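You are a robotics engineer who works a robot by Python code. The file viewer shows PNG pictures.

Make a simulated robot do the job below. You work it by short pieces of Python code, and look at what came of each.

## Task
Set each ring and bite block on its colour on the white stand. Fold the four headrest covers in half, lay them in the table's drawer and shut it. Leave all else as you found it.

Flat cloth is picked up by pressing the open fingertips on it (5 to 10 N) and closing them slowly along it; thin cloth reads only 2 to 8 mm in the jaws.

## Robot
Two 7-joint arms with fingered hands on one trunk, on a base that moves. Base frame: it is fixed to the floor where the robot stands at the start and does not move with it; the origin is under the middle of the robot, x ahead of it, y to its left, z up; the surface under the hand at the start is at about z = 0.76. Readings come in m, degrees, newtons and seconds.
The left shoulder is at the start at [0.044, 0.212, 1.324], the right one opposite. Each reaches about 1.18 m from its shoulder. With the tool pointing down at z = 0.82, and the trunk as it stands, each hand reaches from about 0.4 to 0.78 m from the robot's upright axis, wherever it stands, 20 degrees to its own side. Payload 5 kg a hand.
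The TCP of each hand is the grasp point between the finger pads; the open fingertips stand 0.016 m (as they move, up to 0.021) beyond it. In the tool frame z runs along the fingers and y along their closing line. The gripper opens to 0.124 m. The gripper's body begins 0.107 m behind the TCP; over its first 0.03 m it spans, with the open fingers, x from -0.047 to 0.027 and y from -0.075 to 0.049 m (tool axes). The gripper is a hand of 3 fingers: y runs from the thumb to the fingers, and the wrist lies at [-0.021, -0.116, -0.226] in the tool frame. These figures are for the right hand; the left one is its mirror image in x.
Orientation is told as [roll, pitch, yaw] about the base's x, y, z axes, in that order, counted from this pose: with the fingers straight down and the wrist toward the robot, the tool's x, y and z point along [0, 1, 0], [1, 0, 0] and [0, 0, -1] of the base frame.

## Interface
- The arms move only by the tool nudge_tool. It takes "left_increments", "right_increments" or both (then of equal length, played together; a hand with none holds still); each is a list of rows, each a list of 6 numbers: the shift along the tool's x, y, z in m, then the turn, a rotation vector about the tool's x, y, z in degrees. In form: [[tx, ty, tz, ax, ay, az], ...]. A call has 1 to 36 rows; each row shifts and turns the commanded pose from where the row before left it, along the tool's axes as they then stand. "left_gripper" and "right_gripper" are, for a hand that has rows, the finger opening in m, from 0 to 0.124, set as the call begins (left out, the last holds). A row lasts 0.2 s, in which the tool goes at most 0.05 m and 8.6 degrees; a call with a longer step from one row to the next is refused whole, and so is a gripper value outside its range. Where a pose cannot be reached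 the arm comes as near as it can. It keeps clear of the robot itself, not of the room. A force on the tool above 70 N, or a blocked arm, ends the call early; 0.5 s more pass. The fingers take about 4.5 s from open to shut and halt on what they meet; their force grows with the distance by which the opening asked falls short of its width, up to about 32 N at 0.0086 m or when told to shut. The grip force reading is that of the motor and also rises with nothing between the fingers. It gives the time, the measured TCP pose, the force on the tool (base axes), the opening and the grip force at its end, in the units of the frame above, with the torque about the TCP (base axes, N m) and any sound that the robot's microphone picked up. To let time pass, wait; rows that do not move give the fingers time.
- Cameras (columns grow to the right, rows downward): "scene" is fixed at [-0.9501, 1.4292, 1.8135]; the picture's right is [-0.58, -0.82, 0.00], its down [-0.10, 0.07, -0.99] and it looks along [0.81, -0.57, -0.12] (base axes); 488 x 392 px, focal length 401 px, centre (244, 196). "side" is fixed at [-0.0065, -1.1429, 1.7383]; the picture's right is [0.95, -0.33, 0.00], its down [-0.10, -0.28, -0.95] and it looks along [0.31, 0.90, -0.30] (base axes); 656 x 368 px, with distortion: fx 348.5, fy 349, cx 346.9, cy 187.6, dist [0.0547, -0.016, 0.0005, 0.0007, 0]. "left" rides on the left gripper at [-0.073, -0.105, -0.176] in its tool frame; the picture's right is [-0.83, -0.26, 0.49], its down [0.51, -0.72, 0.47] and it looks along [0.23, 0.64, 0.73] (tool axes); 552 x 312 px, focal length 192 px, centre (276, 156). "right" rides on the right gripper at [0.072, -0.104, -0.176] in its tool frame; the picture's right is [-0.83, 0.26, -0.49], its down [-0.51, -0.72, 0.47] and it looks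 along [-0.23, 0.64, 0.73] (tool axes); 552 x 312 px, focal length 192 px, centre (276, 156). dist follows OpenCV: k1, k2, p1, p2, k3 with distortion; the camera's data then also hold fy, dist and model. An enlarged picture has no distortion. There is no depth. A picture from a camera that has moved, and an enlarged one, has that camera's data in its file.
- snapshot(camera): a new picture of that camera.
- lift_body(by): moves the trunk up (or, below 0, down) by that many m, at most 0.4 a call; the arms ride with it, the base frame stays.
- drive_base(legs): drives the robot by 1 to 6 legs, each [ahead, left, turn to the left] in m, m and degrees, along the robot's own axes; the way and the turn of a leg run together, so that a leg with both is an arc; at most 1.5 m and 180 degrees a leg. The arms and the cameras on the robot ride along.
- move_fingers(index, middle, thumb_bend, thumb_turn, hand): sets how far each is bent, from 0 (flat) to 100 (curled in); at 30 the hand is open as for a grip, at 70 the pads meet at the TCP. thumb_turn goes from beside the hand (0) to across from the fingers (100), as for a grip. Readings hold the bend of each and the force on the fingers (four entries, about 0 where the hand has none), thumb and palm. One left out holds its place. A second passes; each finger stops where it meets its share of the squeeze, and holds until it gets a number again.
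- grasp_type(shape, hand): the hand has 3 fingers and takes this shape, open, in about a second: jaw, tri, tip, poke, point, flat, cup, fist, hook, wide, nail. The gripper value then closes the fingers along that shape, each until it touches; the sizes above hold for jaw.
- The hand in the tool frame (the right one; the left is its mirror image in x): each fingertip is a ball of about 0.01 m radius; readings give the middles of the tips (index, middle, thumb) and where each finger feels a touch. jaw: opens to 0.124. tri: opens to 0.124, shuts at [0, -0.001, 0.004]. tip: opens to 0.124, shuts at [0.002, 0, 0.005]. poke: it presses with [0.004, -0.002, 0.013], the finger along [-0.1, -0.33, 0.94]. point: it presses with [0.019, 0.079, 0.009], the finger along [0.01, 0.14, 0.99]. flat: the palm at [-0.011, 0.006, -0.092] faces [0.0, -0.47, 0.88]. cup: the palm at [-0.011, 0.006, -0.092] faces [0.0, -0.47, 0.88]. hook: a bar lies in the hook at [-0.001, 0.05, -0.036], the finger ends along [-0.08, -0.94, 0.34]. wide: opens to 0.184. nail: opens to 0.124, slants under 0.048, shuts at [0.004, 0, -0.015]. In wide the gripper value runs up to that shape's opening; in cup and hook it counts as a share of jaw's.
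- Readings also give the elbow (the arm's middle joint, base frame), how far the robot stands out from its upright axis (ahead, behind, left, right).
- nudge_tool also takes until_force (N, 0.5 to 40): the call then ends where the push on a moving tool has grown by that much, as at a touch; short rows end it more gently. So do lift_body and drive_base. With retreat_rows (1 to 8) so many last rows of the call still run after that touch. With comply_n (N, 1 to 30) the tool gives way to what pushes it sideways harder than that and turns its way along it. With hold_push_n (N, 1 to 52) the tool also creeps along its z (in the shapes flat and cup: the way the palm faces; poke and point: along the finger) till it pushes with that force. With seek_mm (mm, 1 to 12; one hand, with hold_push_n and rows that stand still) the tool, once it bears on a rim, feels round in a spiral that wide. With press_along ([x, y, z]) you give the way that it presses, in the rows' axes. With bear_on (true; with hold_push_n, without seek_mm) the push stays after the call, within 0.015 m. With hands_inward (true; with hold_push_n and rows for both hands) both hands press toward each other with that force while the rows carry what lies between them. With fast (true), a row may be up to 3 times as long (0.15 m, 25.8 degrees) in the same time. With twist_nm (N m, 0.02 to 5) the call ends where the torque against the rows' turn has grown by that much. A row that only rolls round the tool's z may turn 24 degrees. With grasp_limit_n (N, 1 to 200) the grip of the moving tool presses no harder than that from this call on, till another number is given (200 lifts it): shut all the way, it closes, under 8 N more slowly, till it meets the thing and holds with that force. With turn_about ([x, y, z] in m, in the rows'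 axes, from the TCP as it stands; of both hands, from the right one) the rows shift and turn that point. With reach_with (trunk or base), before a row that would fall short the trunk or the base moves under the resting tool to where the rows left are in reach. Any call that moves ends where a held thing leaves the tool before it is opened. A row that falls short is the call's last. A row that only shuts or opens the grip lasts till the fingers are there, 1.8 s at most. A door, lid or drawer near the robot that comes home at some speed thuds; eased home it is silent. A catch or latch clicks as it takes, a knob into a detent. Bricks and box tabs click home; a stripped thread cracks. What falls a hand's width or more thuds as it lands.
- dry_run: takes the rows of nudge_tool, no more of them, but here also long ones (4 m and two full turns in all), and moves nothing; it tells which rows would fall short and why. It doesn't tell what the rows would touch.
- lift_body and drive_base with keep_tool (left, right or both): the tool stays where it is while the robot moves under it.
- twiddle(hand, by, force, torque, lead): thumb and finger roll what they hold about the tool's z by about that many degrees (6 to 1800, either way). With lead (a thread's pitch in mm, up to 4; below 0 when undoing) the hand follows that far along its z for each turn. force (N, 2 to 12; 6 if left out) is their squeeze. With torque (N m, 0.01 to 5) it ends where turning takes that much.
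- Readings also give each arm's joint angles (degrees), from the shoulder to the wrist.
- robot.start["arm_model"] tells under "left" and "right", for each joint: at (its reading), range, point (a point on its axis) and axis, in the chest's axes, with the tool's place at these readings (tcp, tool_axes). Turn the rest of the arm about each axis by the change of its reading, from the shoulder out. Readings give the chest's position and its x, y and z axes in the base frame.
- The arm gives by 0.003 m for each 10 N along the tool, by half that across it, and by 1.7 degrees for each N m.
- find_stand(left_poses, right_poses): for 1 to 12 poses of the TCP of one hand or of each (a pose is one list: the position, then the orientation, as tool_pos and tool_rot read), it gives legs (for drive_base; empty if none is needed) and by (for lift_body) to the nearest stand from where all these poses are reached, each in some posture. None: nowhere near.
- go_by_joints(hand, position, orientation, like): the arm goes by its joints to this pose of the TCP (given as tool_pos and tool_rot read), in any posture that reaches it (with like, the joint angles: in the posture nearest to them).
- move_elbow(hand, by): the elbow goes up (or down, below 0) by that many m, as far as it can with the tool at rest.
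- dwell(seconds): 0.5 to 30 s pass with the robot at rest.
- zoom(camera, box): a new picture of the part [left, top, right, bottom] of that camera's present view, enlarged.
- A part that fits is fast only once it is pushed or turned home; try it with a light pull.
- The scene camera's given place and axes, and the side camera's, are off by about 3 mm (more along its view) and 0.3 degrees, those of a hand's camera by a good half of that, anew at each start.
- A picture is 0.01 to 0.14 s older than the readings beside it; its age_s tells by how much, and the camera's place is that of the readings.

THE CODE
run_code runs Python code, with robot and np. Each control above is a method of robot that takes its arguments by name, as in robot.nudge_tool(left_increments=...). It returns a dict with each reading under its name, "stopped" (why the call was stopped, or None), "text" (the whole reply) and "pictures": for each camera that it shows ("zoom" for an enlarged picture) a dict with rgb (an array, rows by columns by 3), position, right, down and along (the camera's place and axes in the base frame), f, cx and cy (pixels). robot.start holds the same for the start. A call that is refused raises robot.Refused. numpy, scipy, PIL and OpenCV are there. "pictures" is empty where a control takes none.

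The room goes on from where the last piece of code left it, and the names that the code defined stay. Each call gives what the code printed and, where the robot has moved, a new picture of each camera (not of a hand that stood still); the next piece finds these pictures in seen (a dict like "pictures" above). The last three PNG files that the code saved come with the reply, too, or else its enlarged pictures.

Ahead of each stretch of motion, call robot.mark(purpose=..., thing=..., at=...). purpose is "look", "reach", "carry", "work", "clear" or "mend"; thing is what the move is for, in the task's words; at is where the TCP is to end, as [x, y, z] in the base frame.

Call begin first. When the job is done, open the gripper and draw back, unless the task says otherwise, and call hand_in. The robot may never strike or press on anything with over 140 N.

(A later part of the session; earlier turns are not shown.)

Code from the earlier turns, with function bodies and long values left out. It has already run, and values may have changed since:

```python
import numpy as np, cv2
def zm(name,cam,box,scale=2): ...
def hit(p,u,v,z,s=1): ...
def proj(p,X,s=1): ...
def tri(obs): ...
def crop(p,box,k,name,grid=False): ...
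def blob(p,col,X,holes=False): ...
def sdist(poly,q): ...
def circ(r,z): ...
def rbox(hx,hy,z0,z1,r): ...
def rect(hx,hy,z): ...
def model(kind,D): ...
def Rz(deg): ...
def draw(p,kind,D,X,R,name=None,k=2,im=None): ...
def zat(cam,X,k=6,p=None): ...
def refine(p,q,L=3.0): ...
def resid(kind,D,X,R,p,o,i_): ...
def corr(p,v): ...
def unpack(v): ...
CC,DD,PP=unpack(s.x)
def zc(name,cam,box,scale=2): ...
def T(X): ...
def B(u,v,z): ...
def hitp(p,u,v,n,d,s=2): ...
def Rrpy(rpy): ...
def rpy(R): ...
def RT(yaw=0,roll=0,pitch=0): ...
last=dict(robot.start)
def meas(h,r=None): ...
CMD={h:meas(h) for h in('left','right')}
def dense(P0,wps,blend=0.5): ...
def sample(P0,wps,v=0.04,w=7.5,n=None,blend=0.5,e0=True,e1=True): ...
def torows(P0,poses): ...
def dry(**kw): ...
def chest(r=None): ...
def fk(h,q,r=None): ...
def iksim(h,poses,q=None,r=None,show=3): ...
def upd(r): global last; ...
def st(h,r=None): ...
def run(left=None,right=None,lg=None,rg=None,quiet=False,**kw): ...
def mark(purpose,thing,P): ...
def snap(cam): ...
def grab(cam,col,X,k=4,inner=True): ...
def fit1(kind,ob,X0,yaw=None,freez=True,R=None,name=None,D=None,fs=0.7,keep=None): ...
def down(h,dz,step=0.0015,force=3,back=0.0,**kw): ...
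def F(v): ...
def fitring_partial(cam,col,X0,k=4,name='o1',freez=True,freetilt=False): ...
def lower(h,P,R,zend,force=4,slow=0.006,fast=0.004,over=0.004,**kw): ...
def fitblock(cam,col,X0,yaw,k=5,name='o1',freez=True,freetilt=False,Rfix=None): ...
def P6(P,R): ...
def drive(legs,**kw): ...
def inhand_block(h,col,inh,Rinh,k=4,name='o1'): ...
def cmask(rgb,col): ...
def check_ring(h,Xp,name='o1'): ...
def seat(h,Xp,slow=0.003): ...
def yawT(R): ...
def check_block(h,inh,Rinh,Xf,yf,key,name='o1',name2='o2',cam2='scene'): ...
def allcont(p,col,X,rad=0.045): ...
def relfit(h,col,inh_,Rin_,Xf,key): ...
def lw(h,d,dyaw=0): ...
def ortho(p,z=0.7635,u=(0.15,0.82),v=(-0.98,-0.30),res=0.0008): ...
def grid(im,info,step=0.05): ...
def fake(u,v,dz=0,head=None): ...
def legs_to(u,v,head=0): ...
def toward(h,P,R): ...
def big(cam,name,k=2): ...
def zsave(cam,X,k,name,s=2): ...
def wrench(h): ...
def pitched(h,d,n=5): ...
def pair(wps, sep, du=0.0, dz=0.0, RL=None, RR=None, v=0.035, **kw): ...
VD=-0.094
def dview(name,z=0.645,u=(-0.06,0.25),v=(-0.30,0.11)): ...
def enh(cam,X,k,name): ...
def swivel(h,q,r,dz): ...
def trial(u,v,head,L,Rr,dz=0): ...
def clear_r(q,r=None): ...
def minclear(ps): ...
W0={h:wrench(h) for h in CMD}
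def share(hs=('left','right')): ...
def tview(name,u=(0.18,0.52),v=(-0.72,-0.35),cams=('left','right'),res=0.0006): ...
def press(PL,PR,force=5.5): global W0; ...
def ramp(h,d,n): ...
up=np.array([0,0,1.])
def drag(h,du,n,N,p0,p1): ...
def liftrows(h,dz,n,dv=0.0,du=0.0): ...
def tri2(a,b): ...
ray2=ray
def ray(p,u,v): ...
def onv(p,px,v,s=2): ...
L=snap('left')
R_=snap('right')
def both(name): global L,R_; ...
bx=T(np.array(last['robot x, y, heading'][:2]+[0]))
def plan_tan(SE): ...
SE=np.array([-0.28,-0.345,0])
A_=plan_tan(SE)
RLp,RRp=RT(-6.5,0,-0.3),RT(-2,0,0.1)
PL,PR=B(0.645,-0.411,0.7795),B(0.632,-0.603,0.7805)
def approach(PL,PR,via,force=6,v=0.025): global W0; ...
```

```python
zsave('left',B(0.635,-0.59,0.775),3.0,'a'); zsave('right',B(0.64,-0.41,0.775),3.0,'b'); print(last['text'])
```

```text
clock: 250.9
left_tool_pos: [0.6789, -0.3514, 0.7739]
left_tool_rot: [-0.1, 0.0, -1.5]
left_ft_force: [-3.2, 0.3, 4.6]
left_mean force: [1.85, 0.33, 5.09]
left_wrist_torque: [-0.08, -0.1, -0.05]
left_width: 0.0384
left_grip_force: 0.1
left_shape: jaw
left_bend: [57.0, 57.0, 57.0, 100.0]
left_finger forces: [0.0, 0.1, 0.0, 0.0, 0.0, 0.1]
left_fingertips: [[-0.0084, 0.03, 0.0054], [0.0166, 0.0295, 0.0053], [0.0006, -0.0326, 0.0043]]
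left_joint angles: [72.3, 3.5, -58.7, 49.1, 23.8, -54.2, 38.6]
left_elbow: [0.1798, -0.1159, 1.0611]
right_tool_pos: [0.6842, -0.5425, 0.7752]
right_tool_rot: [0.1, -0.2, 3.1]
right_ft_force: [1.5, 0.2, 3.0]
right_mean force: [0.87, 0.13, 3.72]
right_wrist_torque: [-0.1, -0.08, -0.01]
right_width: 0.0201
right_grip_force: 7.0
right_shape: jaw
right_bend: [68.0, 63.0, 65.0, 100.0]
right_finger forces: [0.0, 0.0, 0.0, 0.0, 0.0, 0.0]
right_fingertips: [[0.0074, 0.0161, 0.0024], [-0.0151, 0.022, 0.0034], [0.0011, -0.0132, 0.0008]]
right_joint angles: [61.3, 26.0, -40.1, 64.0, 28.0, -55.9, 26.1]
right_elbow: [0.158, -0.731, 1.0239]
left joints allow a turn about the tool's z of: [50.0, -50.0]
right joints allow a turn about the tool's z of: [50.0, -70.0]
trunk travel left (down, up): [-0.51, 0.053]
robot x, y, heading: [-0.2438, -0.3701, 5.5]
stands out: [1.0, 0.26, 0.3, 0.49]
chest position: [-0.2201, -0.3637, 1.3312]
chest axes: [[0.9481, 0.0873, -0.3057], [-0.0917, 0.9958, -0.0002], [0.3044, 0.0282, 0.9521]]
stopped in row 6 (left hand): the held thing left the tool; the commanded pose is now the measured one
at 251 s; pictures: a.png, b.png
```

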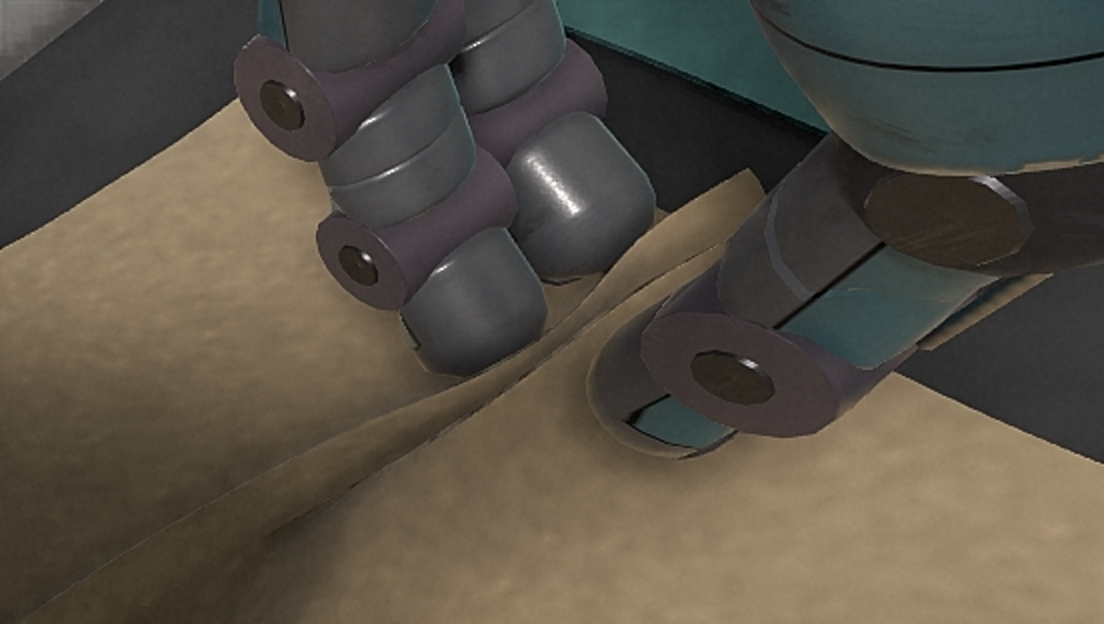

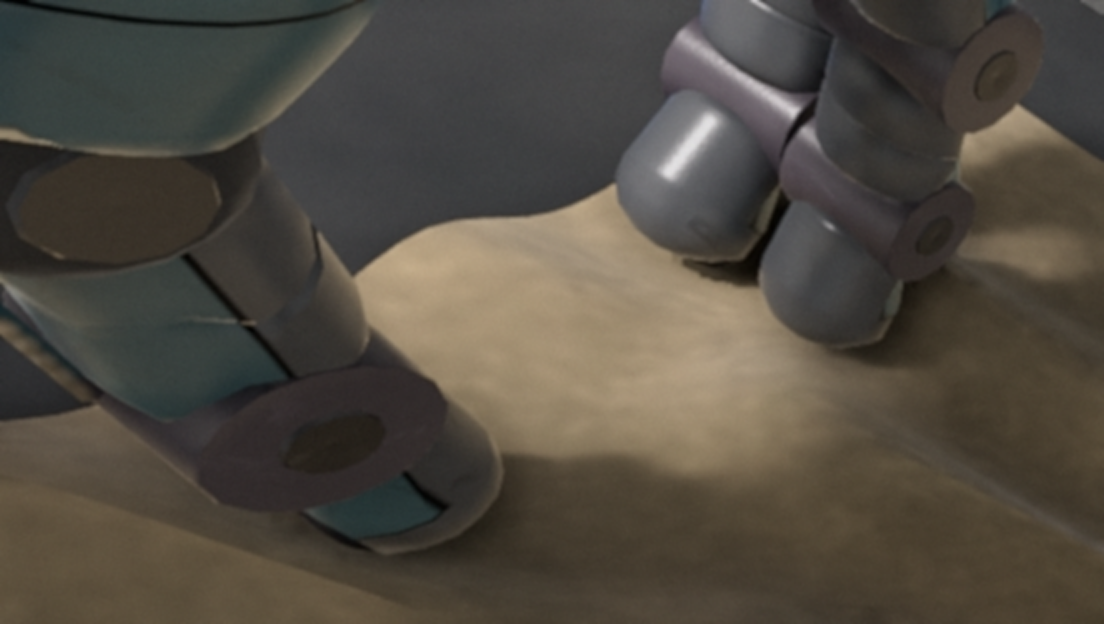

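```python
r=run(left=pitched('left',0.0,9),right=pitched('right',0.0,9),lg=0.0,rg=0.0,hold_push_n=5,grasp_limit_n=11)
share(); print(r['left_bend'],r['right_bend'])
zsave('left',B(0.635,-0.59,0.775),3.0,'a'); zsave('right',B(0.64,-0.41,0.775),3.0,'b'); zsave('scene',B(0.64,-0.42,0.79),10,'c');
```

```text
left T [ 0.645  -0.411   0.7727] rpy [ 0.   0.  -6.7] w 0.008 grip 11.6 F [1.1, 0.4, 4.2] ff [0.1, 0.0, 0.0, 0.1, 0.1, 0.1] elb [ 0.17 -0.13  1.06] q [72.3, 3.4, -58.7, 48.7, 23.7, -54.0, 38.5]
   err [ 0.0008  0.0005 -0.0012]
right T [ 0.6332 -0.6023  0.7744] rpy [ 0.2 -0.2 -2.1] w 0.0114 grip 10.6 F [0.4, -0.4, 6.4] ff [0.0, 0.1, 0.0, 0.0, 0.0, 0.0] elb [ 0.09 -0.74  1.02] q [61.3, 25.9, -40.0, 63.8, 28.0, -55.8, 26.0]
   err [ 0.001   0.     -0.0008]
t 255.2 stopped None ["left joints allow a turn about the tool's z of: [50.0, -50.0]", "right joints allow a turn about the tool's z of: [50.0, -70.0]"]
left F [1.6 0.4 4.4] tau [-0.01  0.11 -0.05] centre of pressure u,v -0.0309 -0.0035 [[-0.0092, 0.0152, 0.0027], [0.0156, 0.009, 0.004], [-0.0015, -0.0047, 0.001]]
right F [ 0.4 -0.3  6.2] tau [-0.02 -0.01  0.01] centre of pressure u,v 0.0004 -0.0025 [[0.009, 0.0112, 0.0036], [-0.015, 0.0146, 0.0038], [0.0009, -0.0098, 0.0009]]
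[68.0, 70.0, 72.0, 100.0] [70.0, 67.0, 67.0, 100.0]
at 255 s; pictures: scene, right, left, side, a.png, b.png, c.png
```

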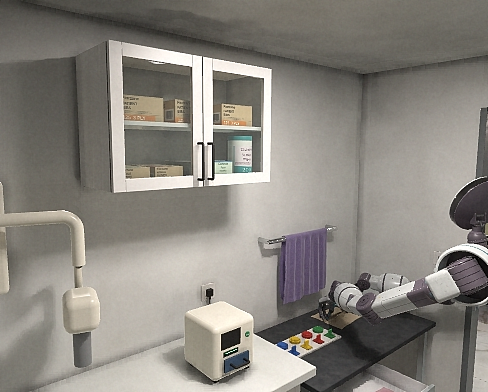

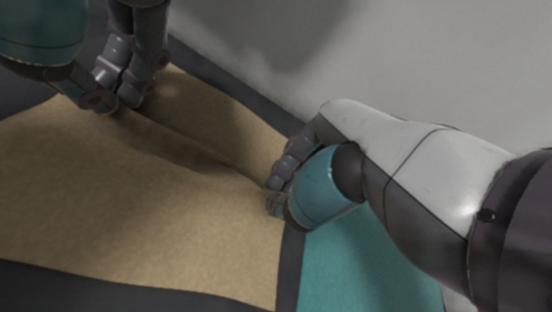

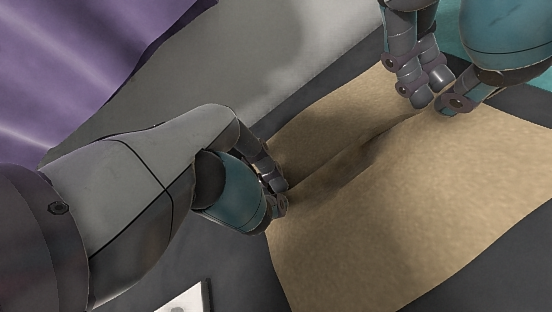

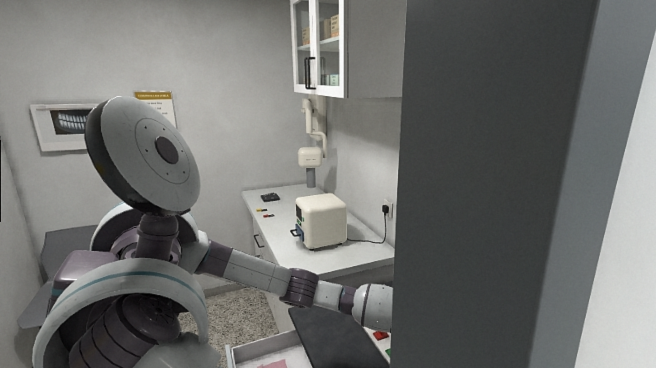

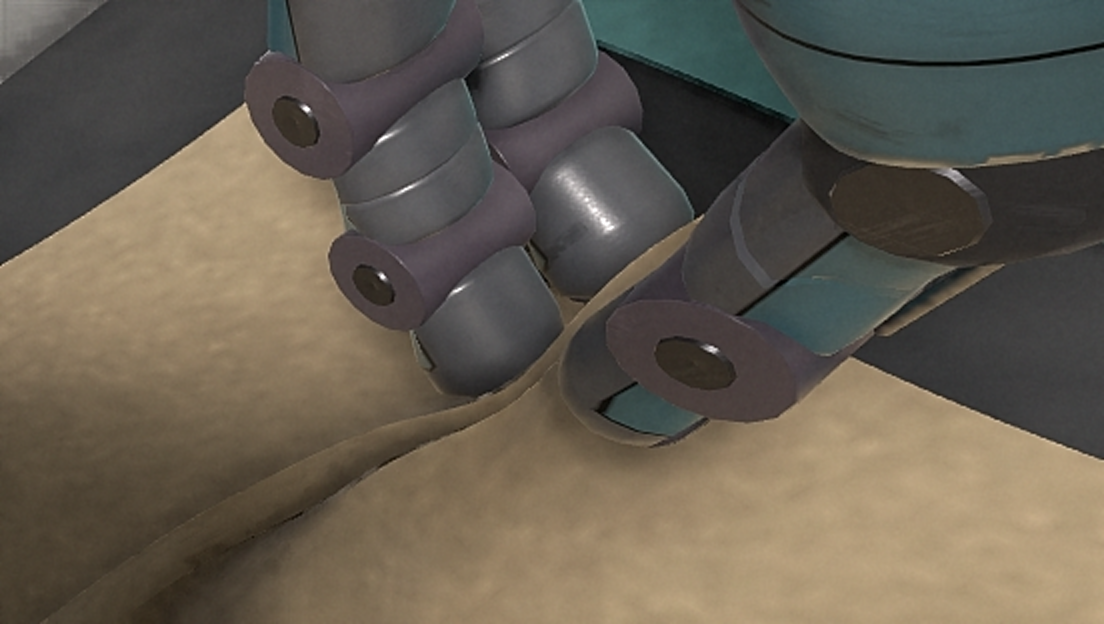

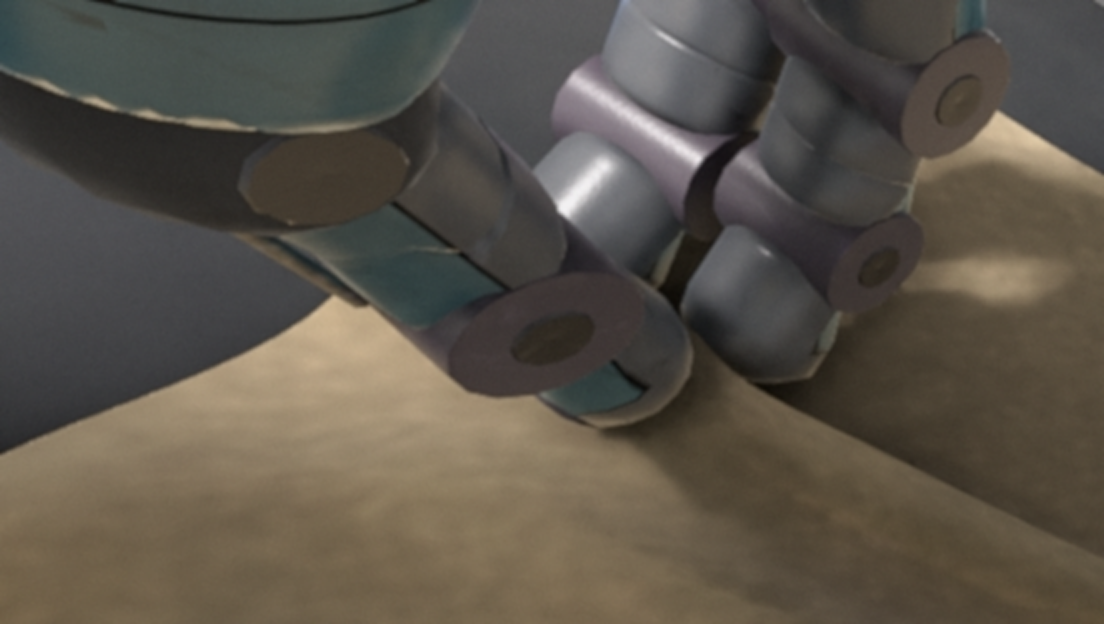

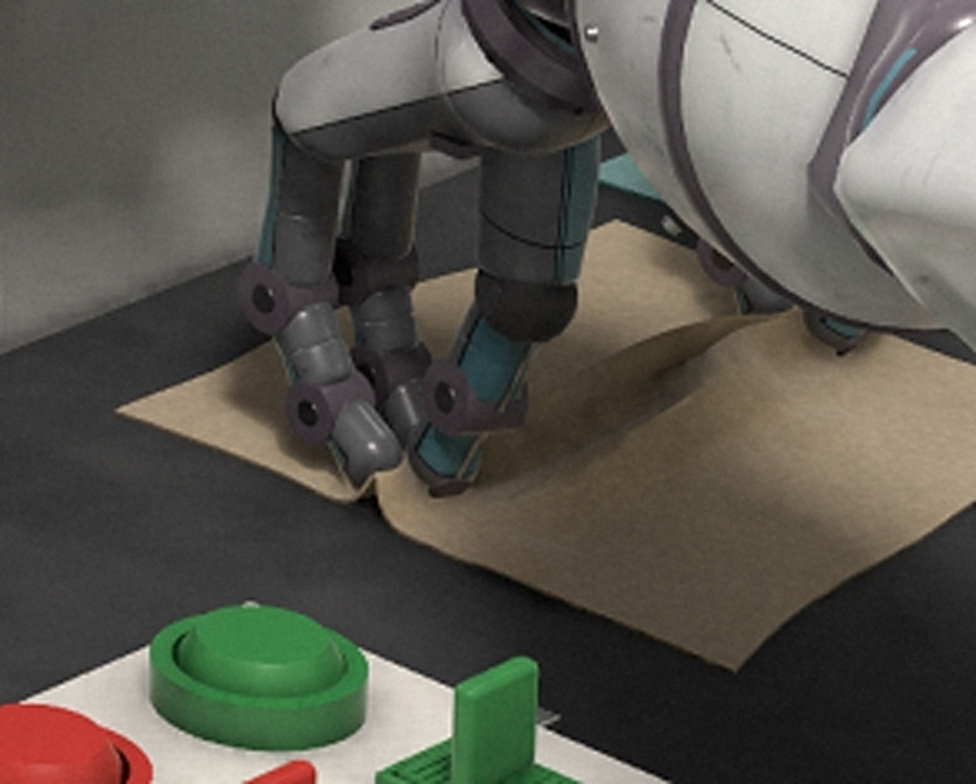

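```python
mark('work','tan headrest cover',B(0.55,-0.50,0.91))
r=run(left=liftrows('left',0.02,6,-0.001,-0.002),right=liftrows('right',0.02,6,0.001,-0.002))
print(r['left_bend'],r['right_bend'],r['left_fingertips'],r['right_fingertips'])
zsave('left',B(0.635,-0.59,0.78),2.5,'a'); zsave('right',B(0.64,-0.41,0.78),2.5,'b'); zsave('scene',B(0.64,-0.42,0.79),10,'c');
```

```text
left T [ 0.6434 -0.4112  0.7898] rpy [-0.1  0.1 -6.7] w 0.0072 grip 11.1 F [-0.3, 0.4, 0.1] ff [0.0, 0.0, 0.0, 0.1, 0.1, 0.1] elb [ 0.17 -0.12  1.06] q [72.5, 4.4, -58.2, 51.7, 23.8, -56.5, 38.7]
   err [ 0.0004  0.0007 -0.0029]
right T [ 0.6307 -0.6014  0.7914] rpy [ 0.2  0.  -2.1] w 0.011 grip 10.5 F [-0.2, 0.3, -0.2] ff [0.0, 0.0, 0.0, 0.0, 0.0, 0.1] elb [ 0.09 -0.75  1.03] q [61.4, 26.6, -39.6, 66.4, 28.2, -58.1, 26.5]
   err [-0.0005 -0.0002 -0.003 ]
t 257.0 stopped None ["left joints allow a turn about the tool's z of: [60.0, -60.0]", "right joints allow a turn about the tool's z of: [50.0, -70.0]"]
[69.0, 71.0, 72.0, 100.0] [70.0, 68.0, 67.0, 100.0] [[-0.0091, 0.0139, 0.0032], [0.0141, 0.008, 0.0036], [-0.0015, -0.0047, 0.001]] [[0.009, 0.0112, 0.0036], [-0.0156, 0.015, 0.0027], [0.0009, -0.0098, 0.0009]]
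at 257 s; pictures: scene, right, left, side, a.png, b.png, c.png
```

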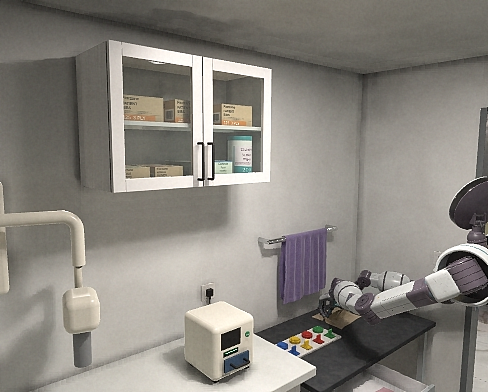

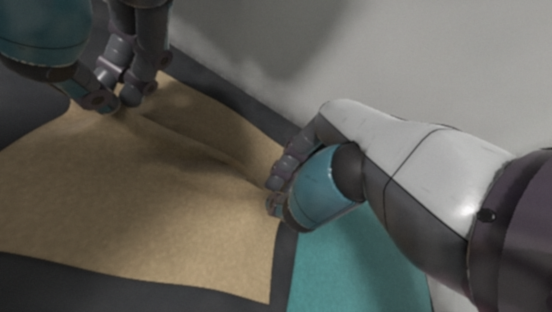

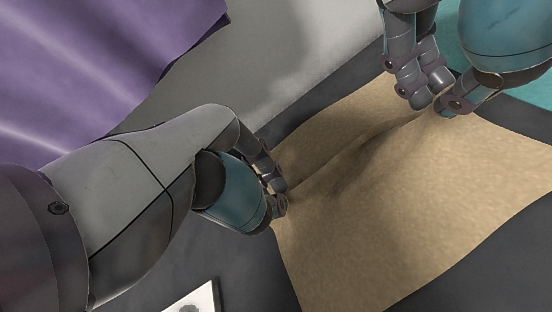

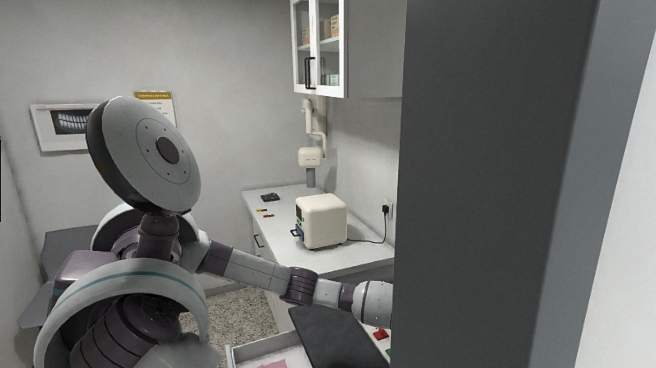

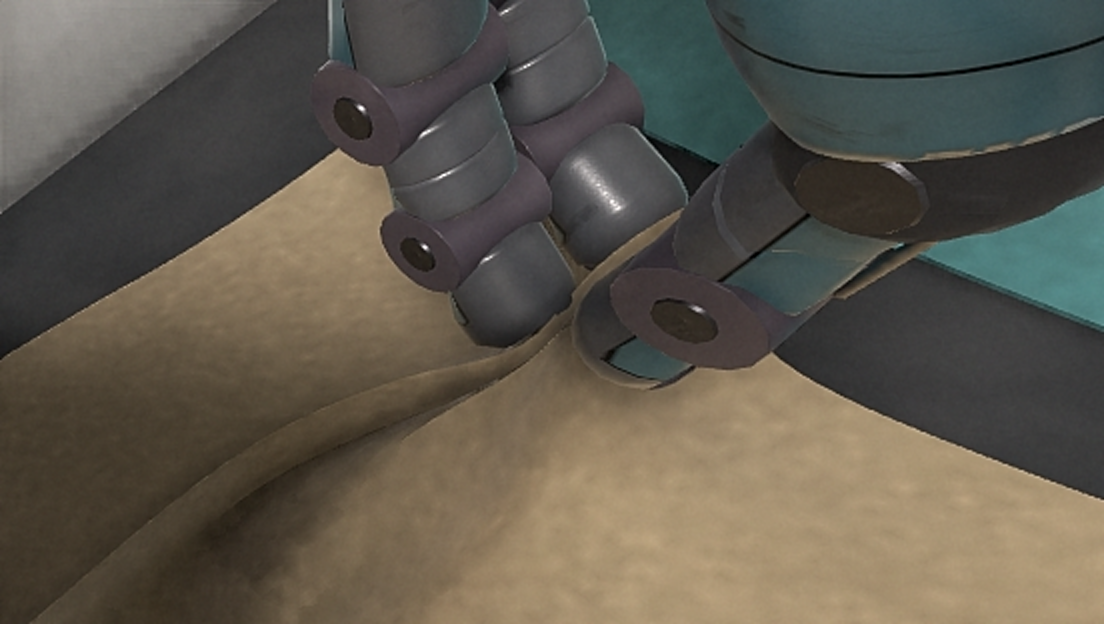

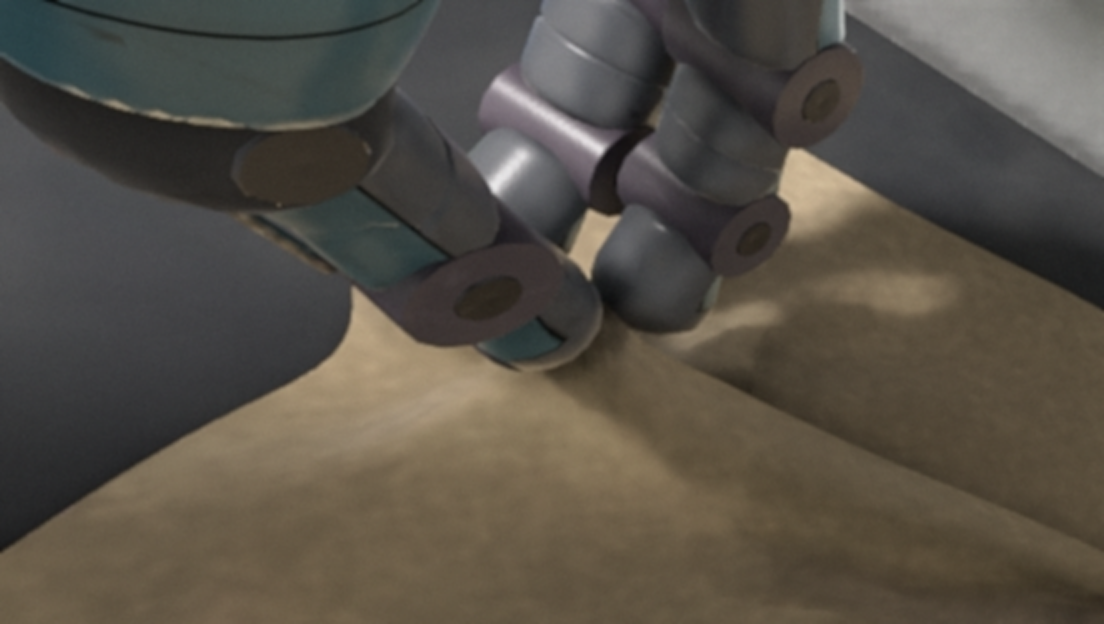

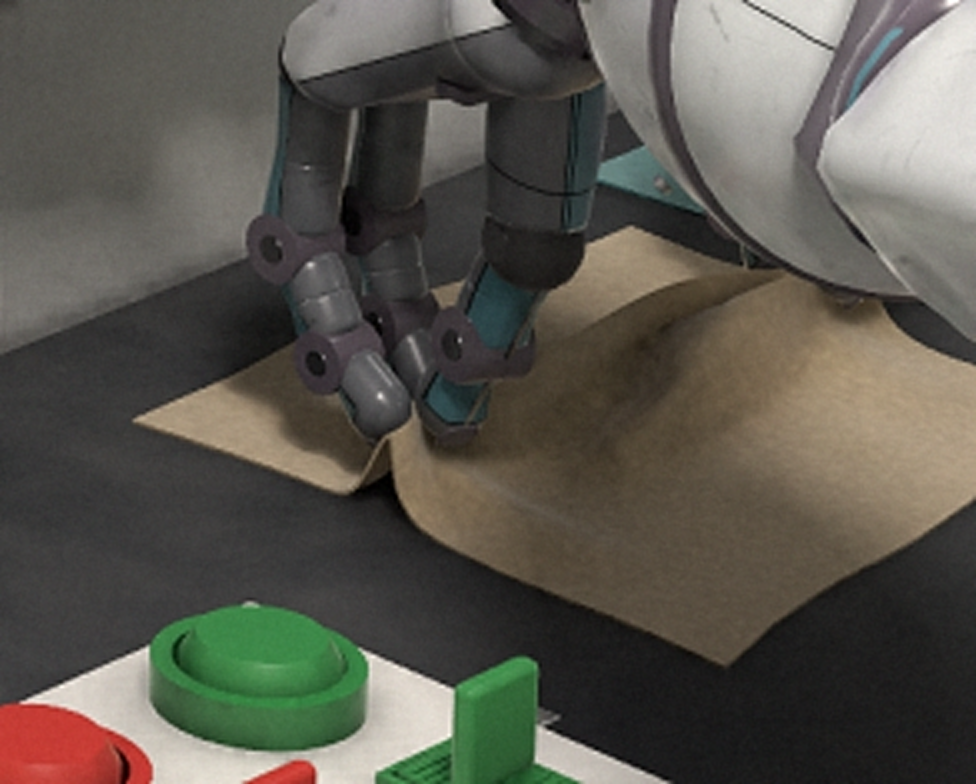

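```python
for h in CMD: CMD[h]=meas(h)
RLc,RRc=CMD['left'][1],CMD['right'][1]
d=T(CMD['left'][0])-T(CMD['right'][0]); print(d)
pp=pair([(0.622,-0.506,0.835),(0.598,-0.50,0.89),(0.575,-0.49,0.925)],d[1]-0.001,du=0.008,dz=0.0,RL=RLc,RR=RRc,v=0.014)
minclear(pp['right'])
r=run(**pp)
pz=zsave('scene',B(0.575,-0.44,0.85),6,'c'); both('b')
```

```text
[ 0.0127  0.1902 -0.0016]
wall clearance 0.071 elbow [ 0.07 -0.8   1.05]
left T [ 0.5781 -0.3966  0.9247] rpy [-0.1  0.  -6.6] w 0.0072 grip 11.5 F [-0.1, 0.6, 0.2] ff [0.0, 0.0, 0.0, 0.0, 0.0, 0.0] elb [ 0.16 -0.05  1.07] q [72.5, 13.6, -55.6, 79.2, 25.5, -76.3, 43.3]
   err [-0.0009 -0.0012 -0.0003]
right T [ 0.5712 -0.5846  0.9238] rpy [ 0.2  0.  -2.1] w 0.011 grip 11.1 F [-0.2, 0.3, -0.5] ff [0.0, 0.1, 0.0, 0.1, 0.1, 0.0] elb [ 0.07 -0.8   1.04] q [61.2, 33.3, -37.1, 88.5, 30.2, -75.3, 32.6]
   err [ 0.0002  0.     -0.0012]
t 260.1 stopped None ["left joints allow a turn about the tool's z of: [110.0, -50.0]", "right joints allow a turn about the tool's z of: [50.0, -140.0]"]
at 261 s; pictures: scene, right, left, side, c.png, b.png
```

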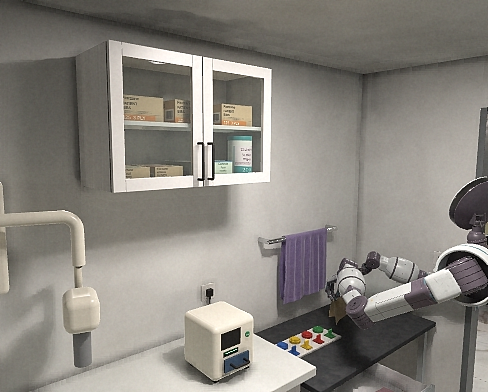

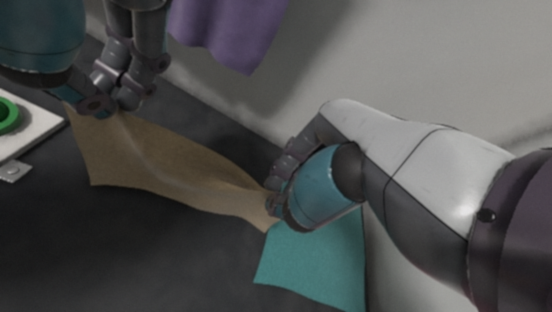

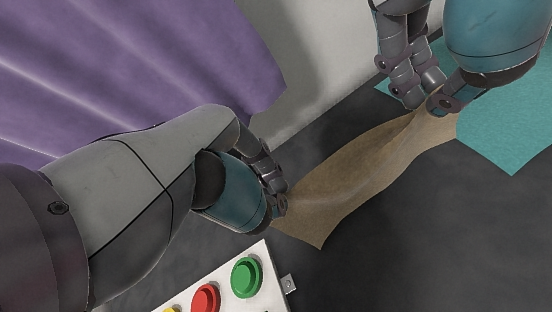

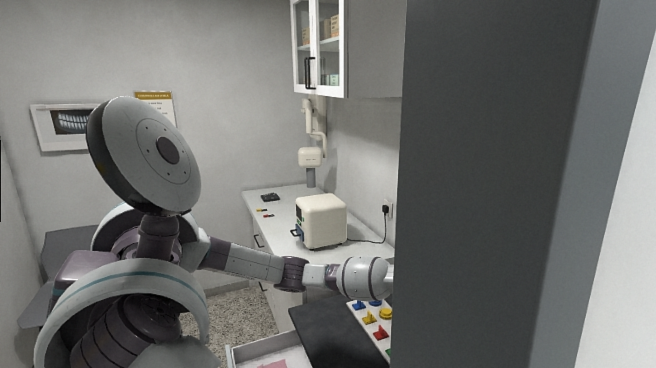

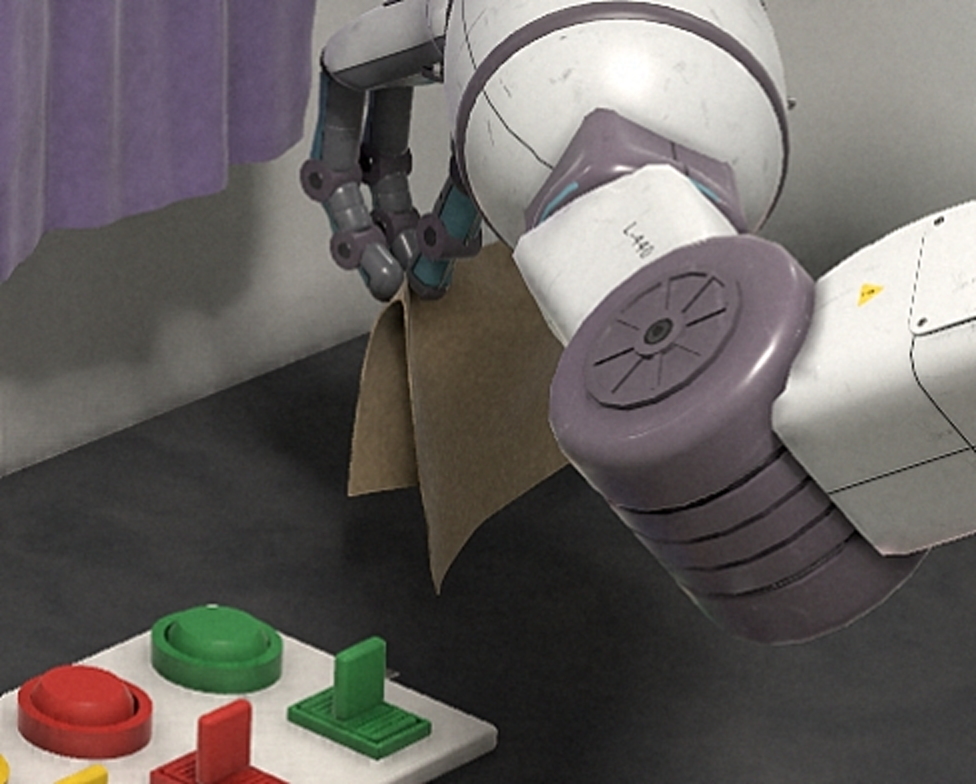

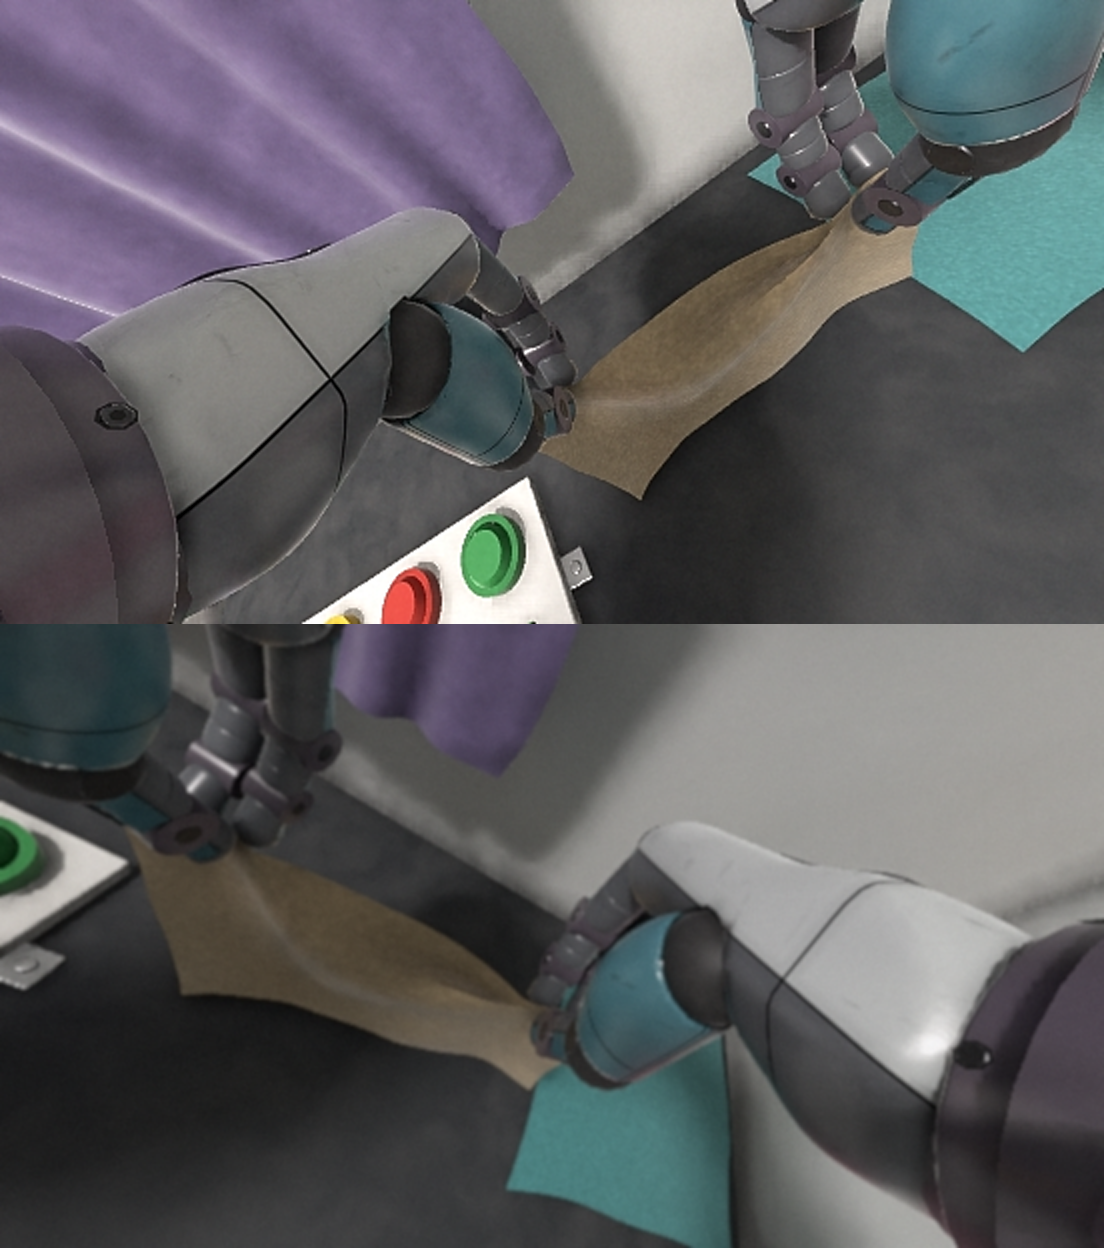

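```python
pc=corr(pz,CC['scene'])
print(tri2(ray2(pc,(438,595)),ray2(L,(641,498))), tri2(ray2(R_,(182,370)),ray2(L,(641,498))))
for v_ in(-0.36,-0.38,-0.40): print(onv(pc,(348,496),v_),onv(pc,(400,300),v_))
print(tri2(ray2(L,(912,276)),ray2(R_,(528,465))))
print(tri2(ray2(L,(780,365)),ray2(R_,(390,418))))
```

```text
(array([ 0.543, -0.38 ,  0.776]), np.float64(0.0041)) (array([ 0.555, -0.369,  0.735]), np.float64(0.001))
[ 0.582 -0.36   0.818] [ 0.555 -0.36   0.927]
[ 0.597 -0.38   0.808] [ 0.569 -0.38   0.917]
[ 0.612 -0.4    0.797] [ 0.584 -0.4    0.908]
(array([ 0.584, -0.649,  0.758]), np.float64(0.0022))
(array([ 0.556, -0.516,  0.824]), np.float64(0.0033))
at 261 s; pictures: none, as the robot has not moved
```

```python
mark('carry','tan headrest cover',B(0.03,VD,0.684))
r=drive(legs_to(-0.51,-0.295,0))
print(T(np.array(last['robot x, y, heading'][:2]+[0])))
pz=zsave('scene',B(0.34,-0.40,0.85),6,'c'); both('b')
VM=VD+0.0
RL0,RR0=RT(-4.5),RT(0)
sep=np.linalg.norm(CMD['left'][0]-CMD['right'][0]); print(sep)
car=pair([(0.31,-0.33,0.94),(0.27,VM-0.03,0.94),(0.176,VM,0.935,-1),(0.174,VM,0.815,-3)],sep,du=0.0,RL=RL0,RR=RR0,v=0.03)
print(len(car['left']),dry(**car)['text'][:40])
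```

```text
left T [ 0.3459 -0.3487  0.9239] rpy [-0.1  0.1 -7. ] w 0.0072 grip 11.2 F [0.0, 0.1, 0.4] ff [0.0, 0.0, 0.0, 0.0, 0.0, 0.0] elb [-0.07  0.    1.07] q [72.6, 13.5, -55.6, 79.1, 25.5, -76.3, 43.2]
right T [ 0.3374 -0.537   0.9233] rpy [ 0.1  0.1 -2.5] w 0.011 grip 11.9 F [-0.2, 0.0, -0.1] ff [0.1, 0.0, 0.1, 0.0, 0.1, 0.0] elb [-0.16 -0.75  1.04] q [61.1, 33.3, -37.1, 88.5, 30.2, -75.3, 32.6]
None [-0.4765, -0.3345, 5.0] [0.92, 0.26, 0.38, 0.55] 263.2
[-0.5049 -0.2899  0.    ]
0.18849724135912438
20 every row is in reach
left fingertips at
at 265 s; pictures: scene, right, left, side, c.png, b.png
```

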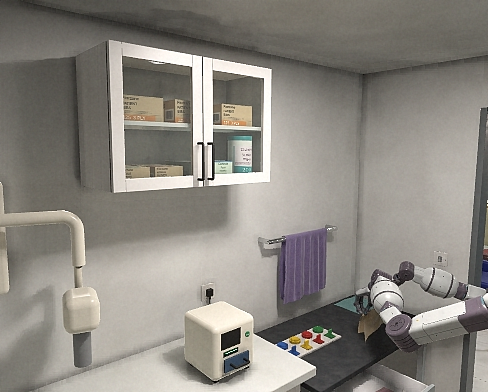

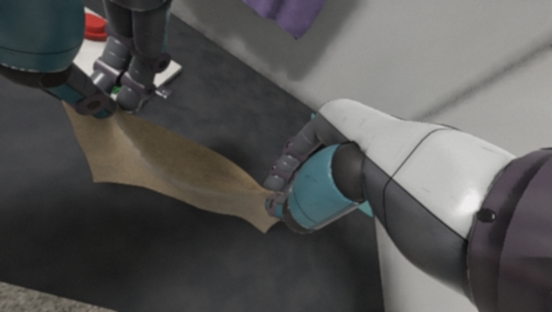

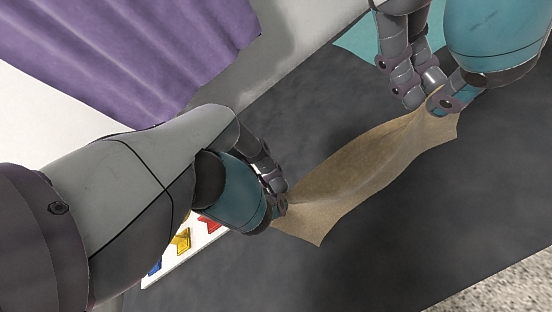

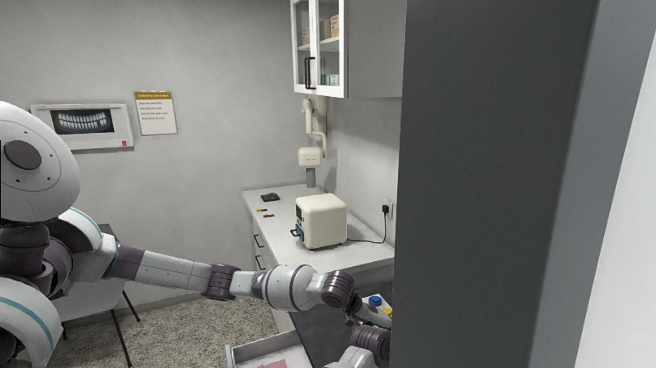

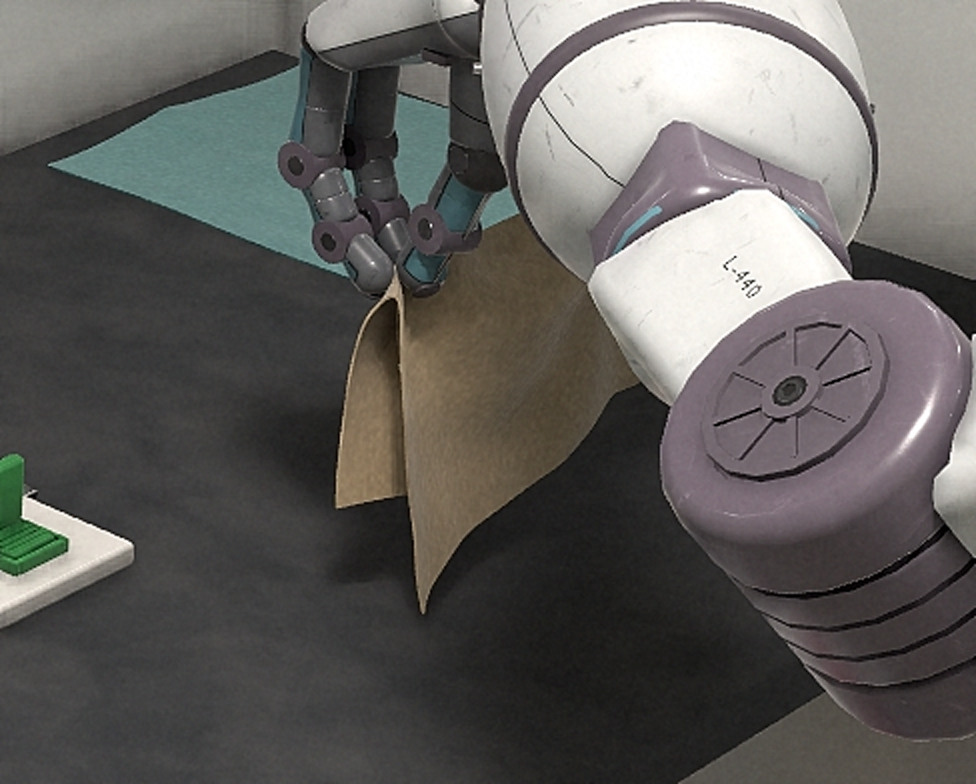

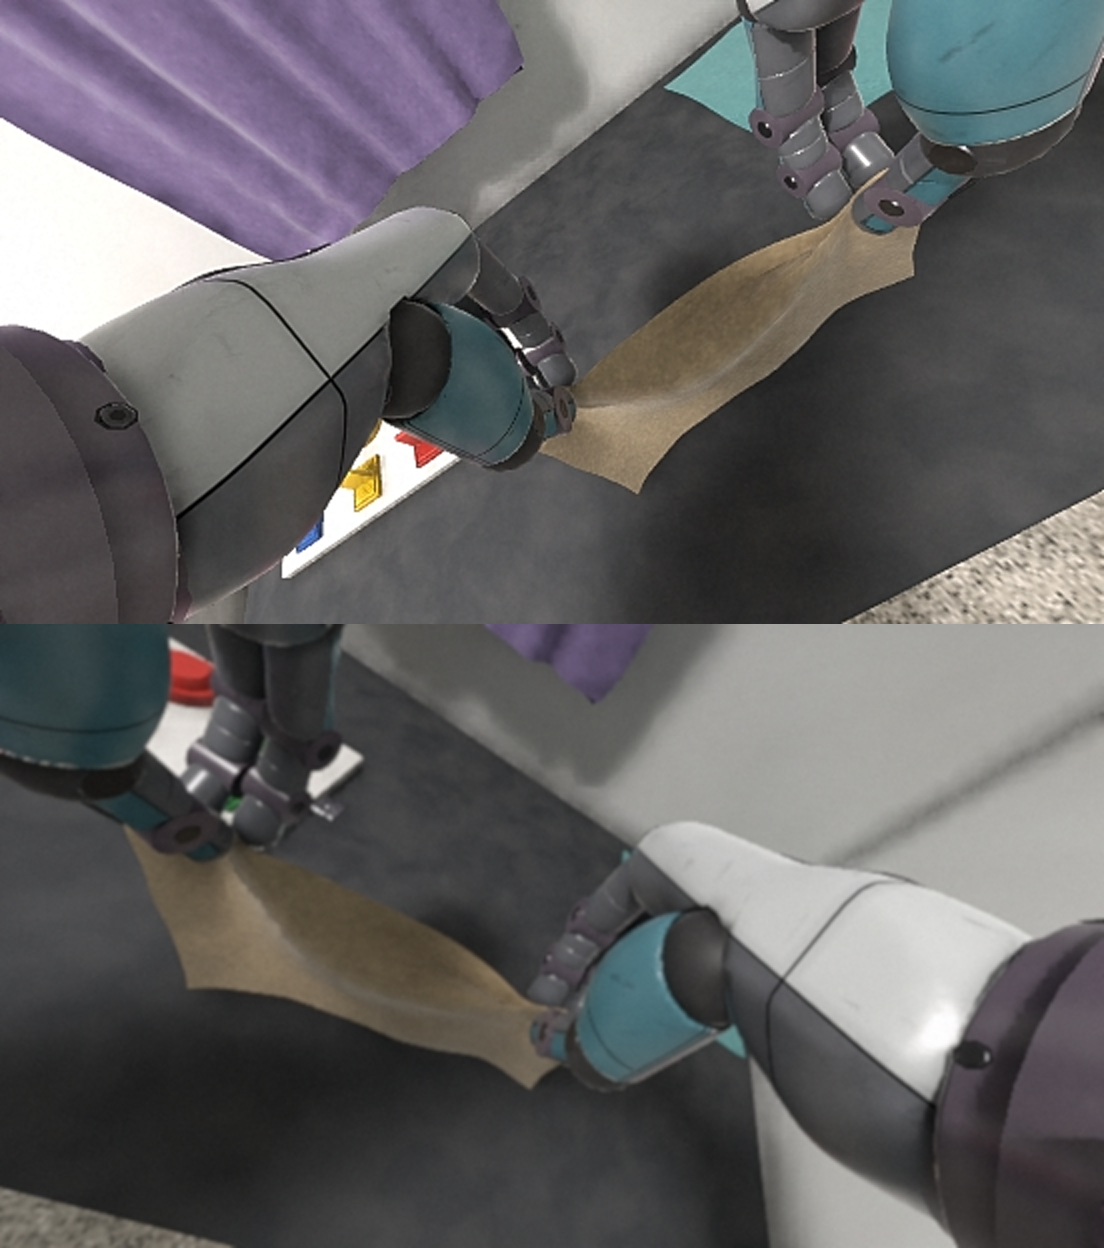

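```python
car=pair([(0.31,-0.33,0.94),(0.27,VM-0.03,0.942),(0.160,VM,0.94,-1),(0.163,VM,0.82,-3)],sep,du=0.0,RL=RL0,RR=RR0,v=0.028)
r=run(**car)
pz=zsave('scene',B(0.15,VM+0.05,0.74),5,'c'); ps_=zsave('side',B(0.1,VM,0.72),3,'a'); both('b')
```

```text
left T [0.1628 0.0003 0.8201] rpy [ 0.3 -2.9 -4.3] w 0.0072 grip 10.9 F [0.0, 0.1, 0.4] ff [0.0, 0.0, 0.0, 0.1, 0.0, 0.0] elb [-0.31  0.3   1.07] q [42.9, 55.0, -44.1, 110.1, 28.7, -58.2, 45.0]
   err [-0.0002  0.0001  0.0001]
right T [ 0.1617 -0.1874  0.8209] rpy [ 0.  -2.7 -0.1] w 0.011 grip 10.9 F [0.5, 0.7, 0.1] ff [0.1, 0.0, 0.0, 0.0, 0.0, 0.0] elb [-0.18 -0.58  0.95] q [52.2, 13.1, -58.2, 100.1, 2.4, -86.0, 58.7]
   err [-0.0013  0.0008  0.0009]
t 269.7 stopped None ["left joints allow a turn about the tool's z of: [210.0, -50.0]", "right joints allow a turn about the tool's z of: [60.0, -240.0]"]
at 271 s; pictures: scene, right, left, side, c.png, a.png, b.png
```

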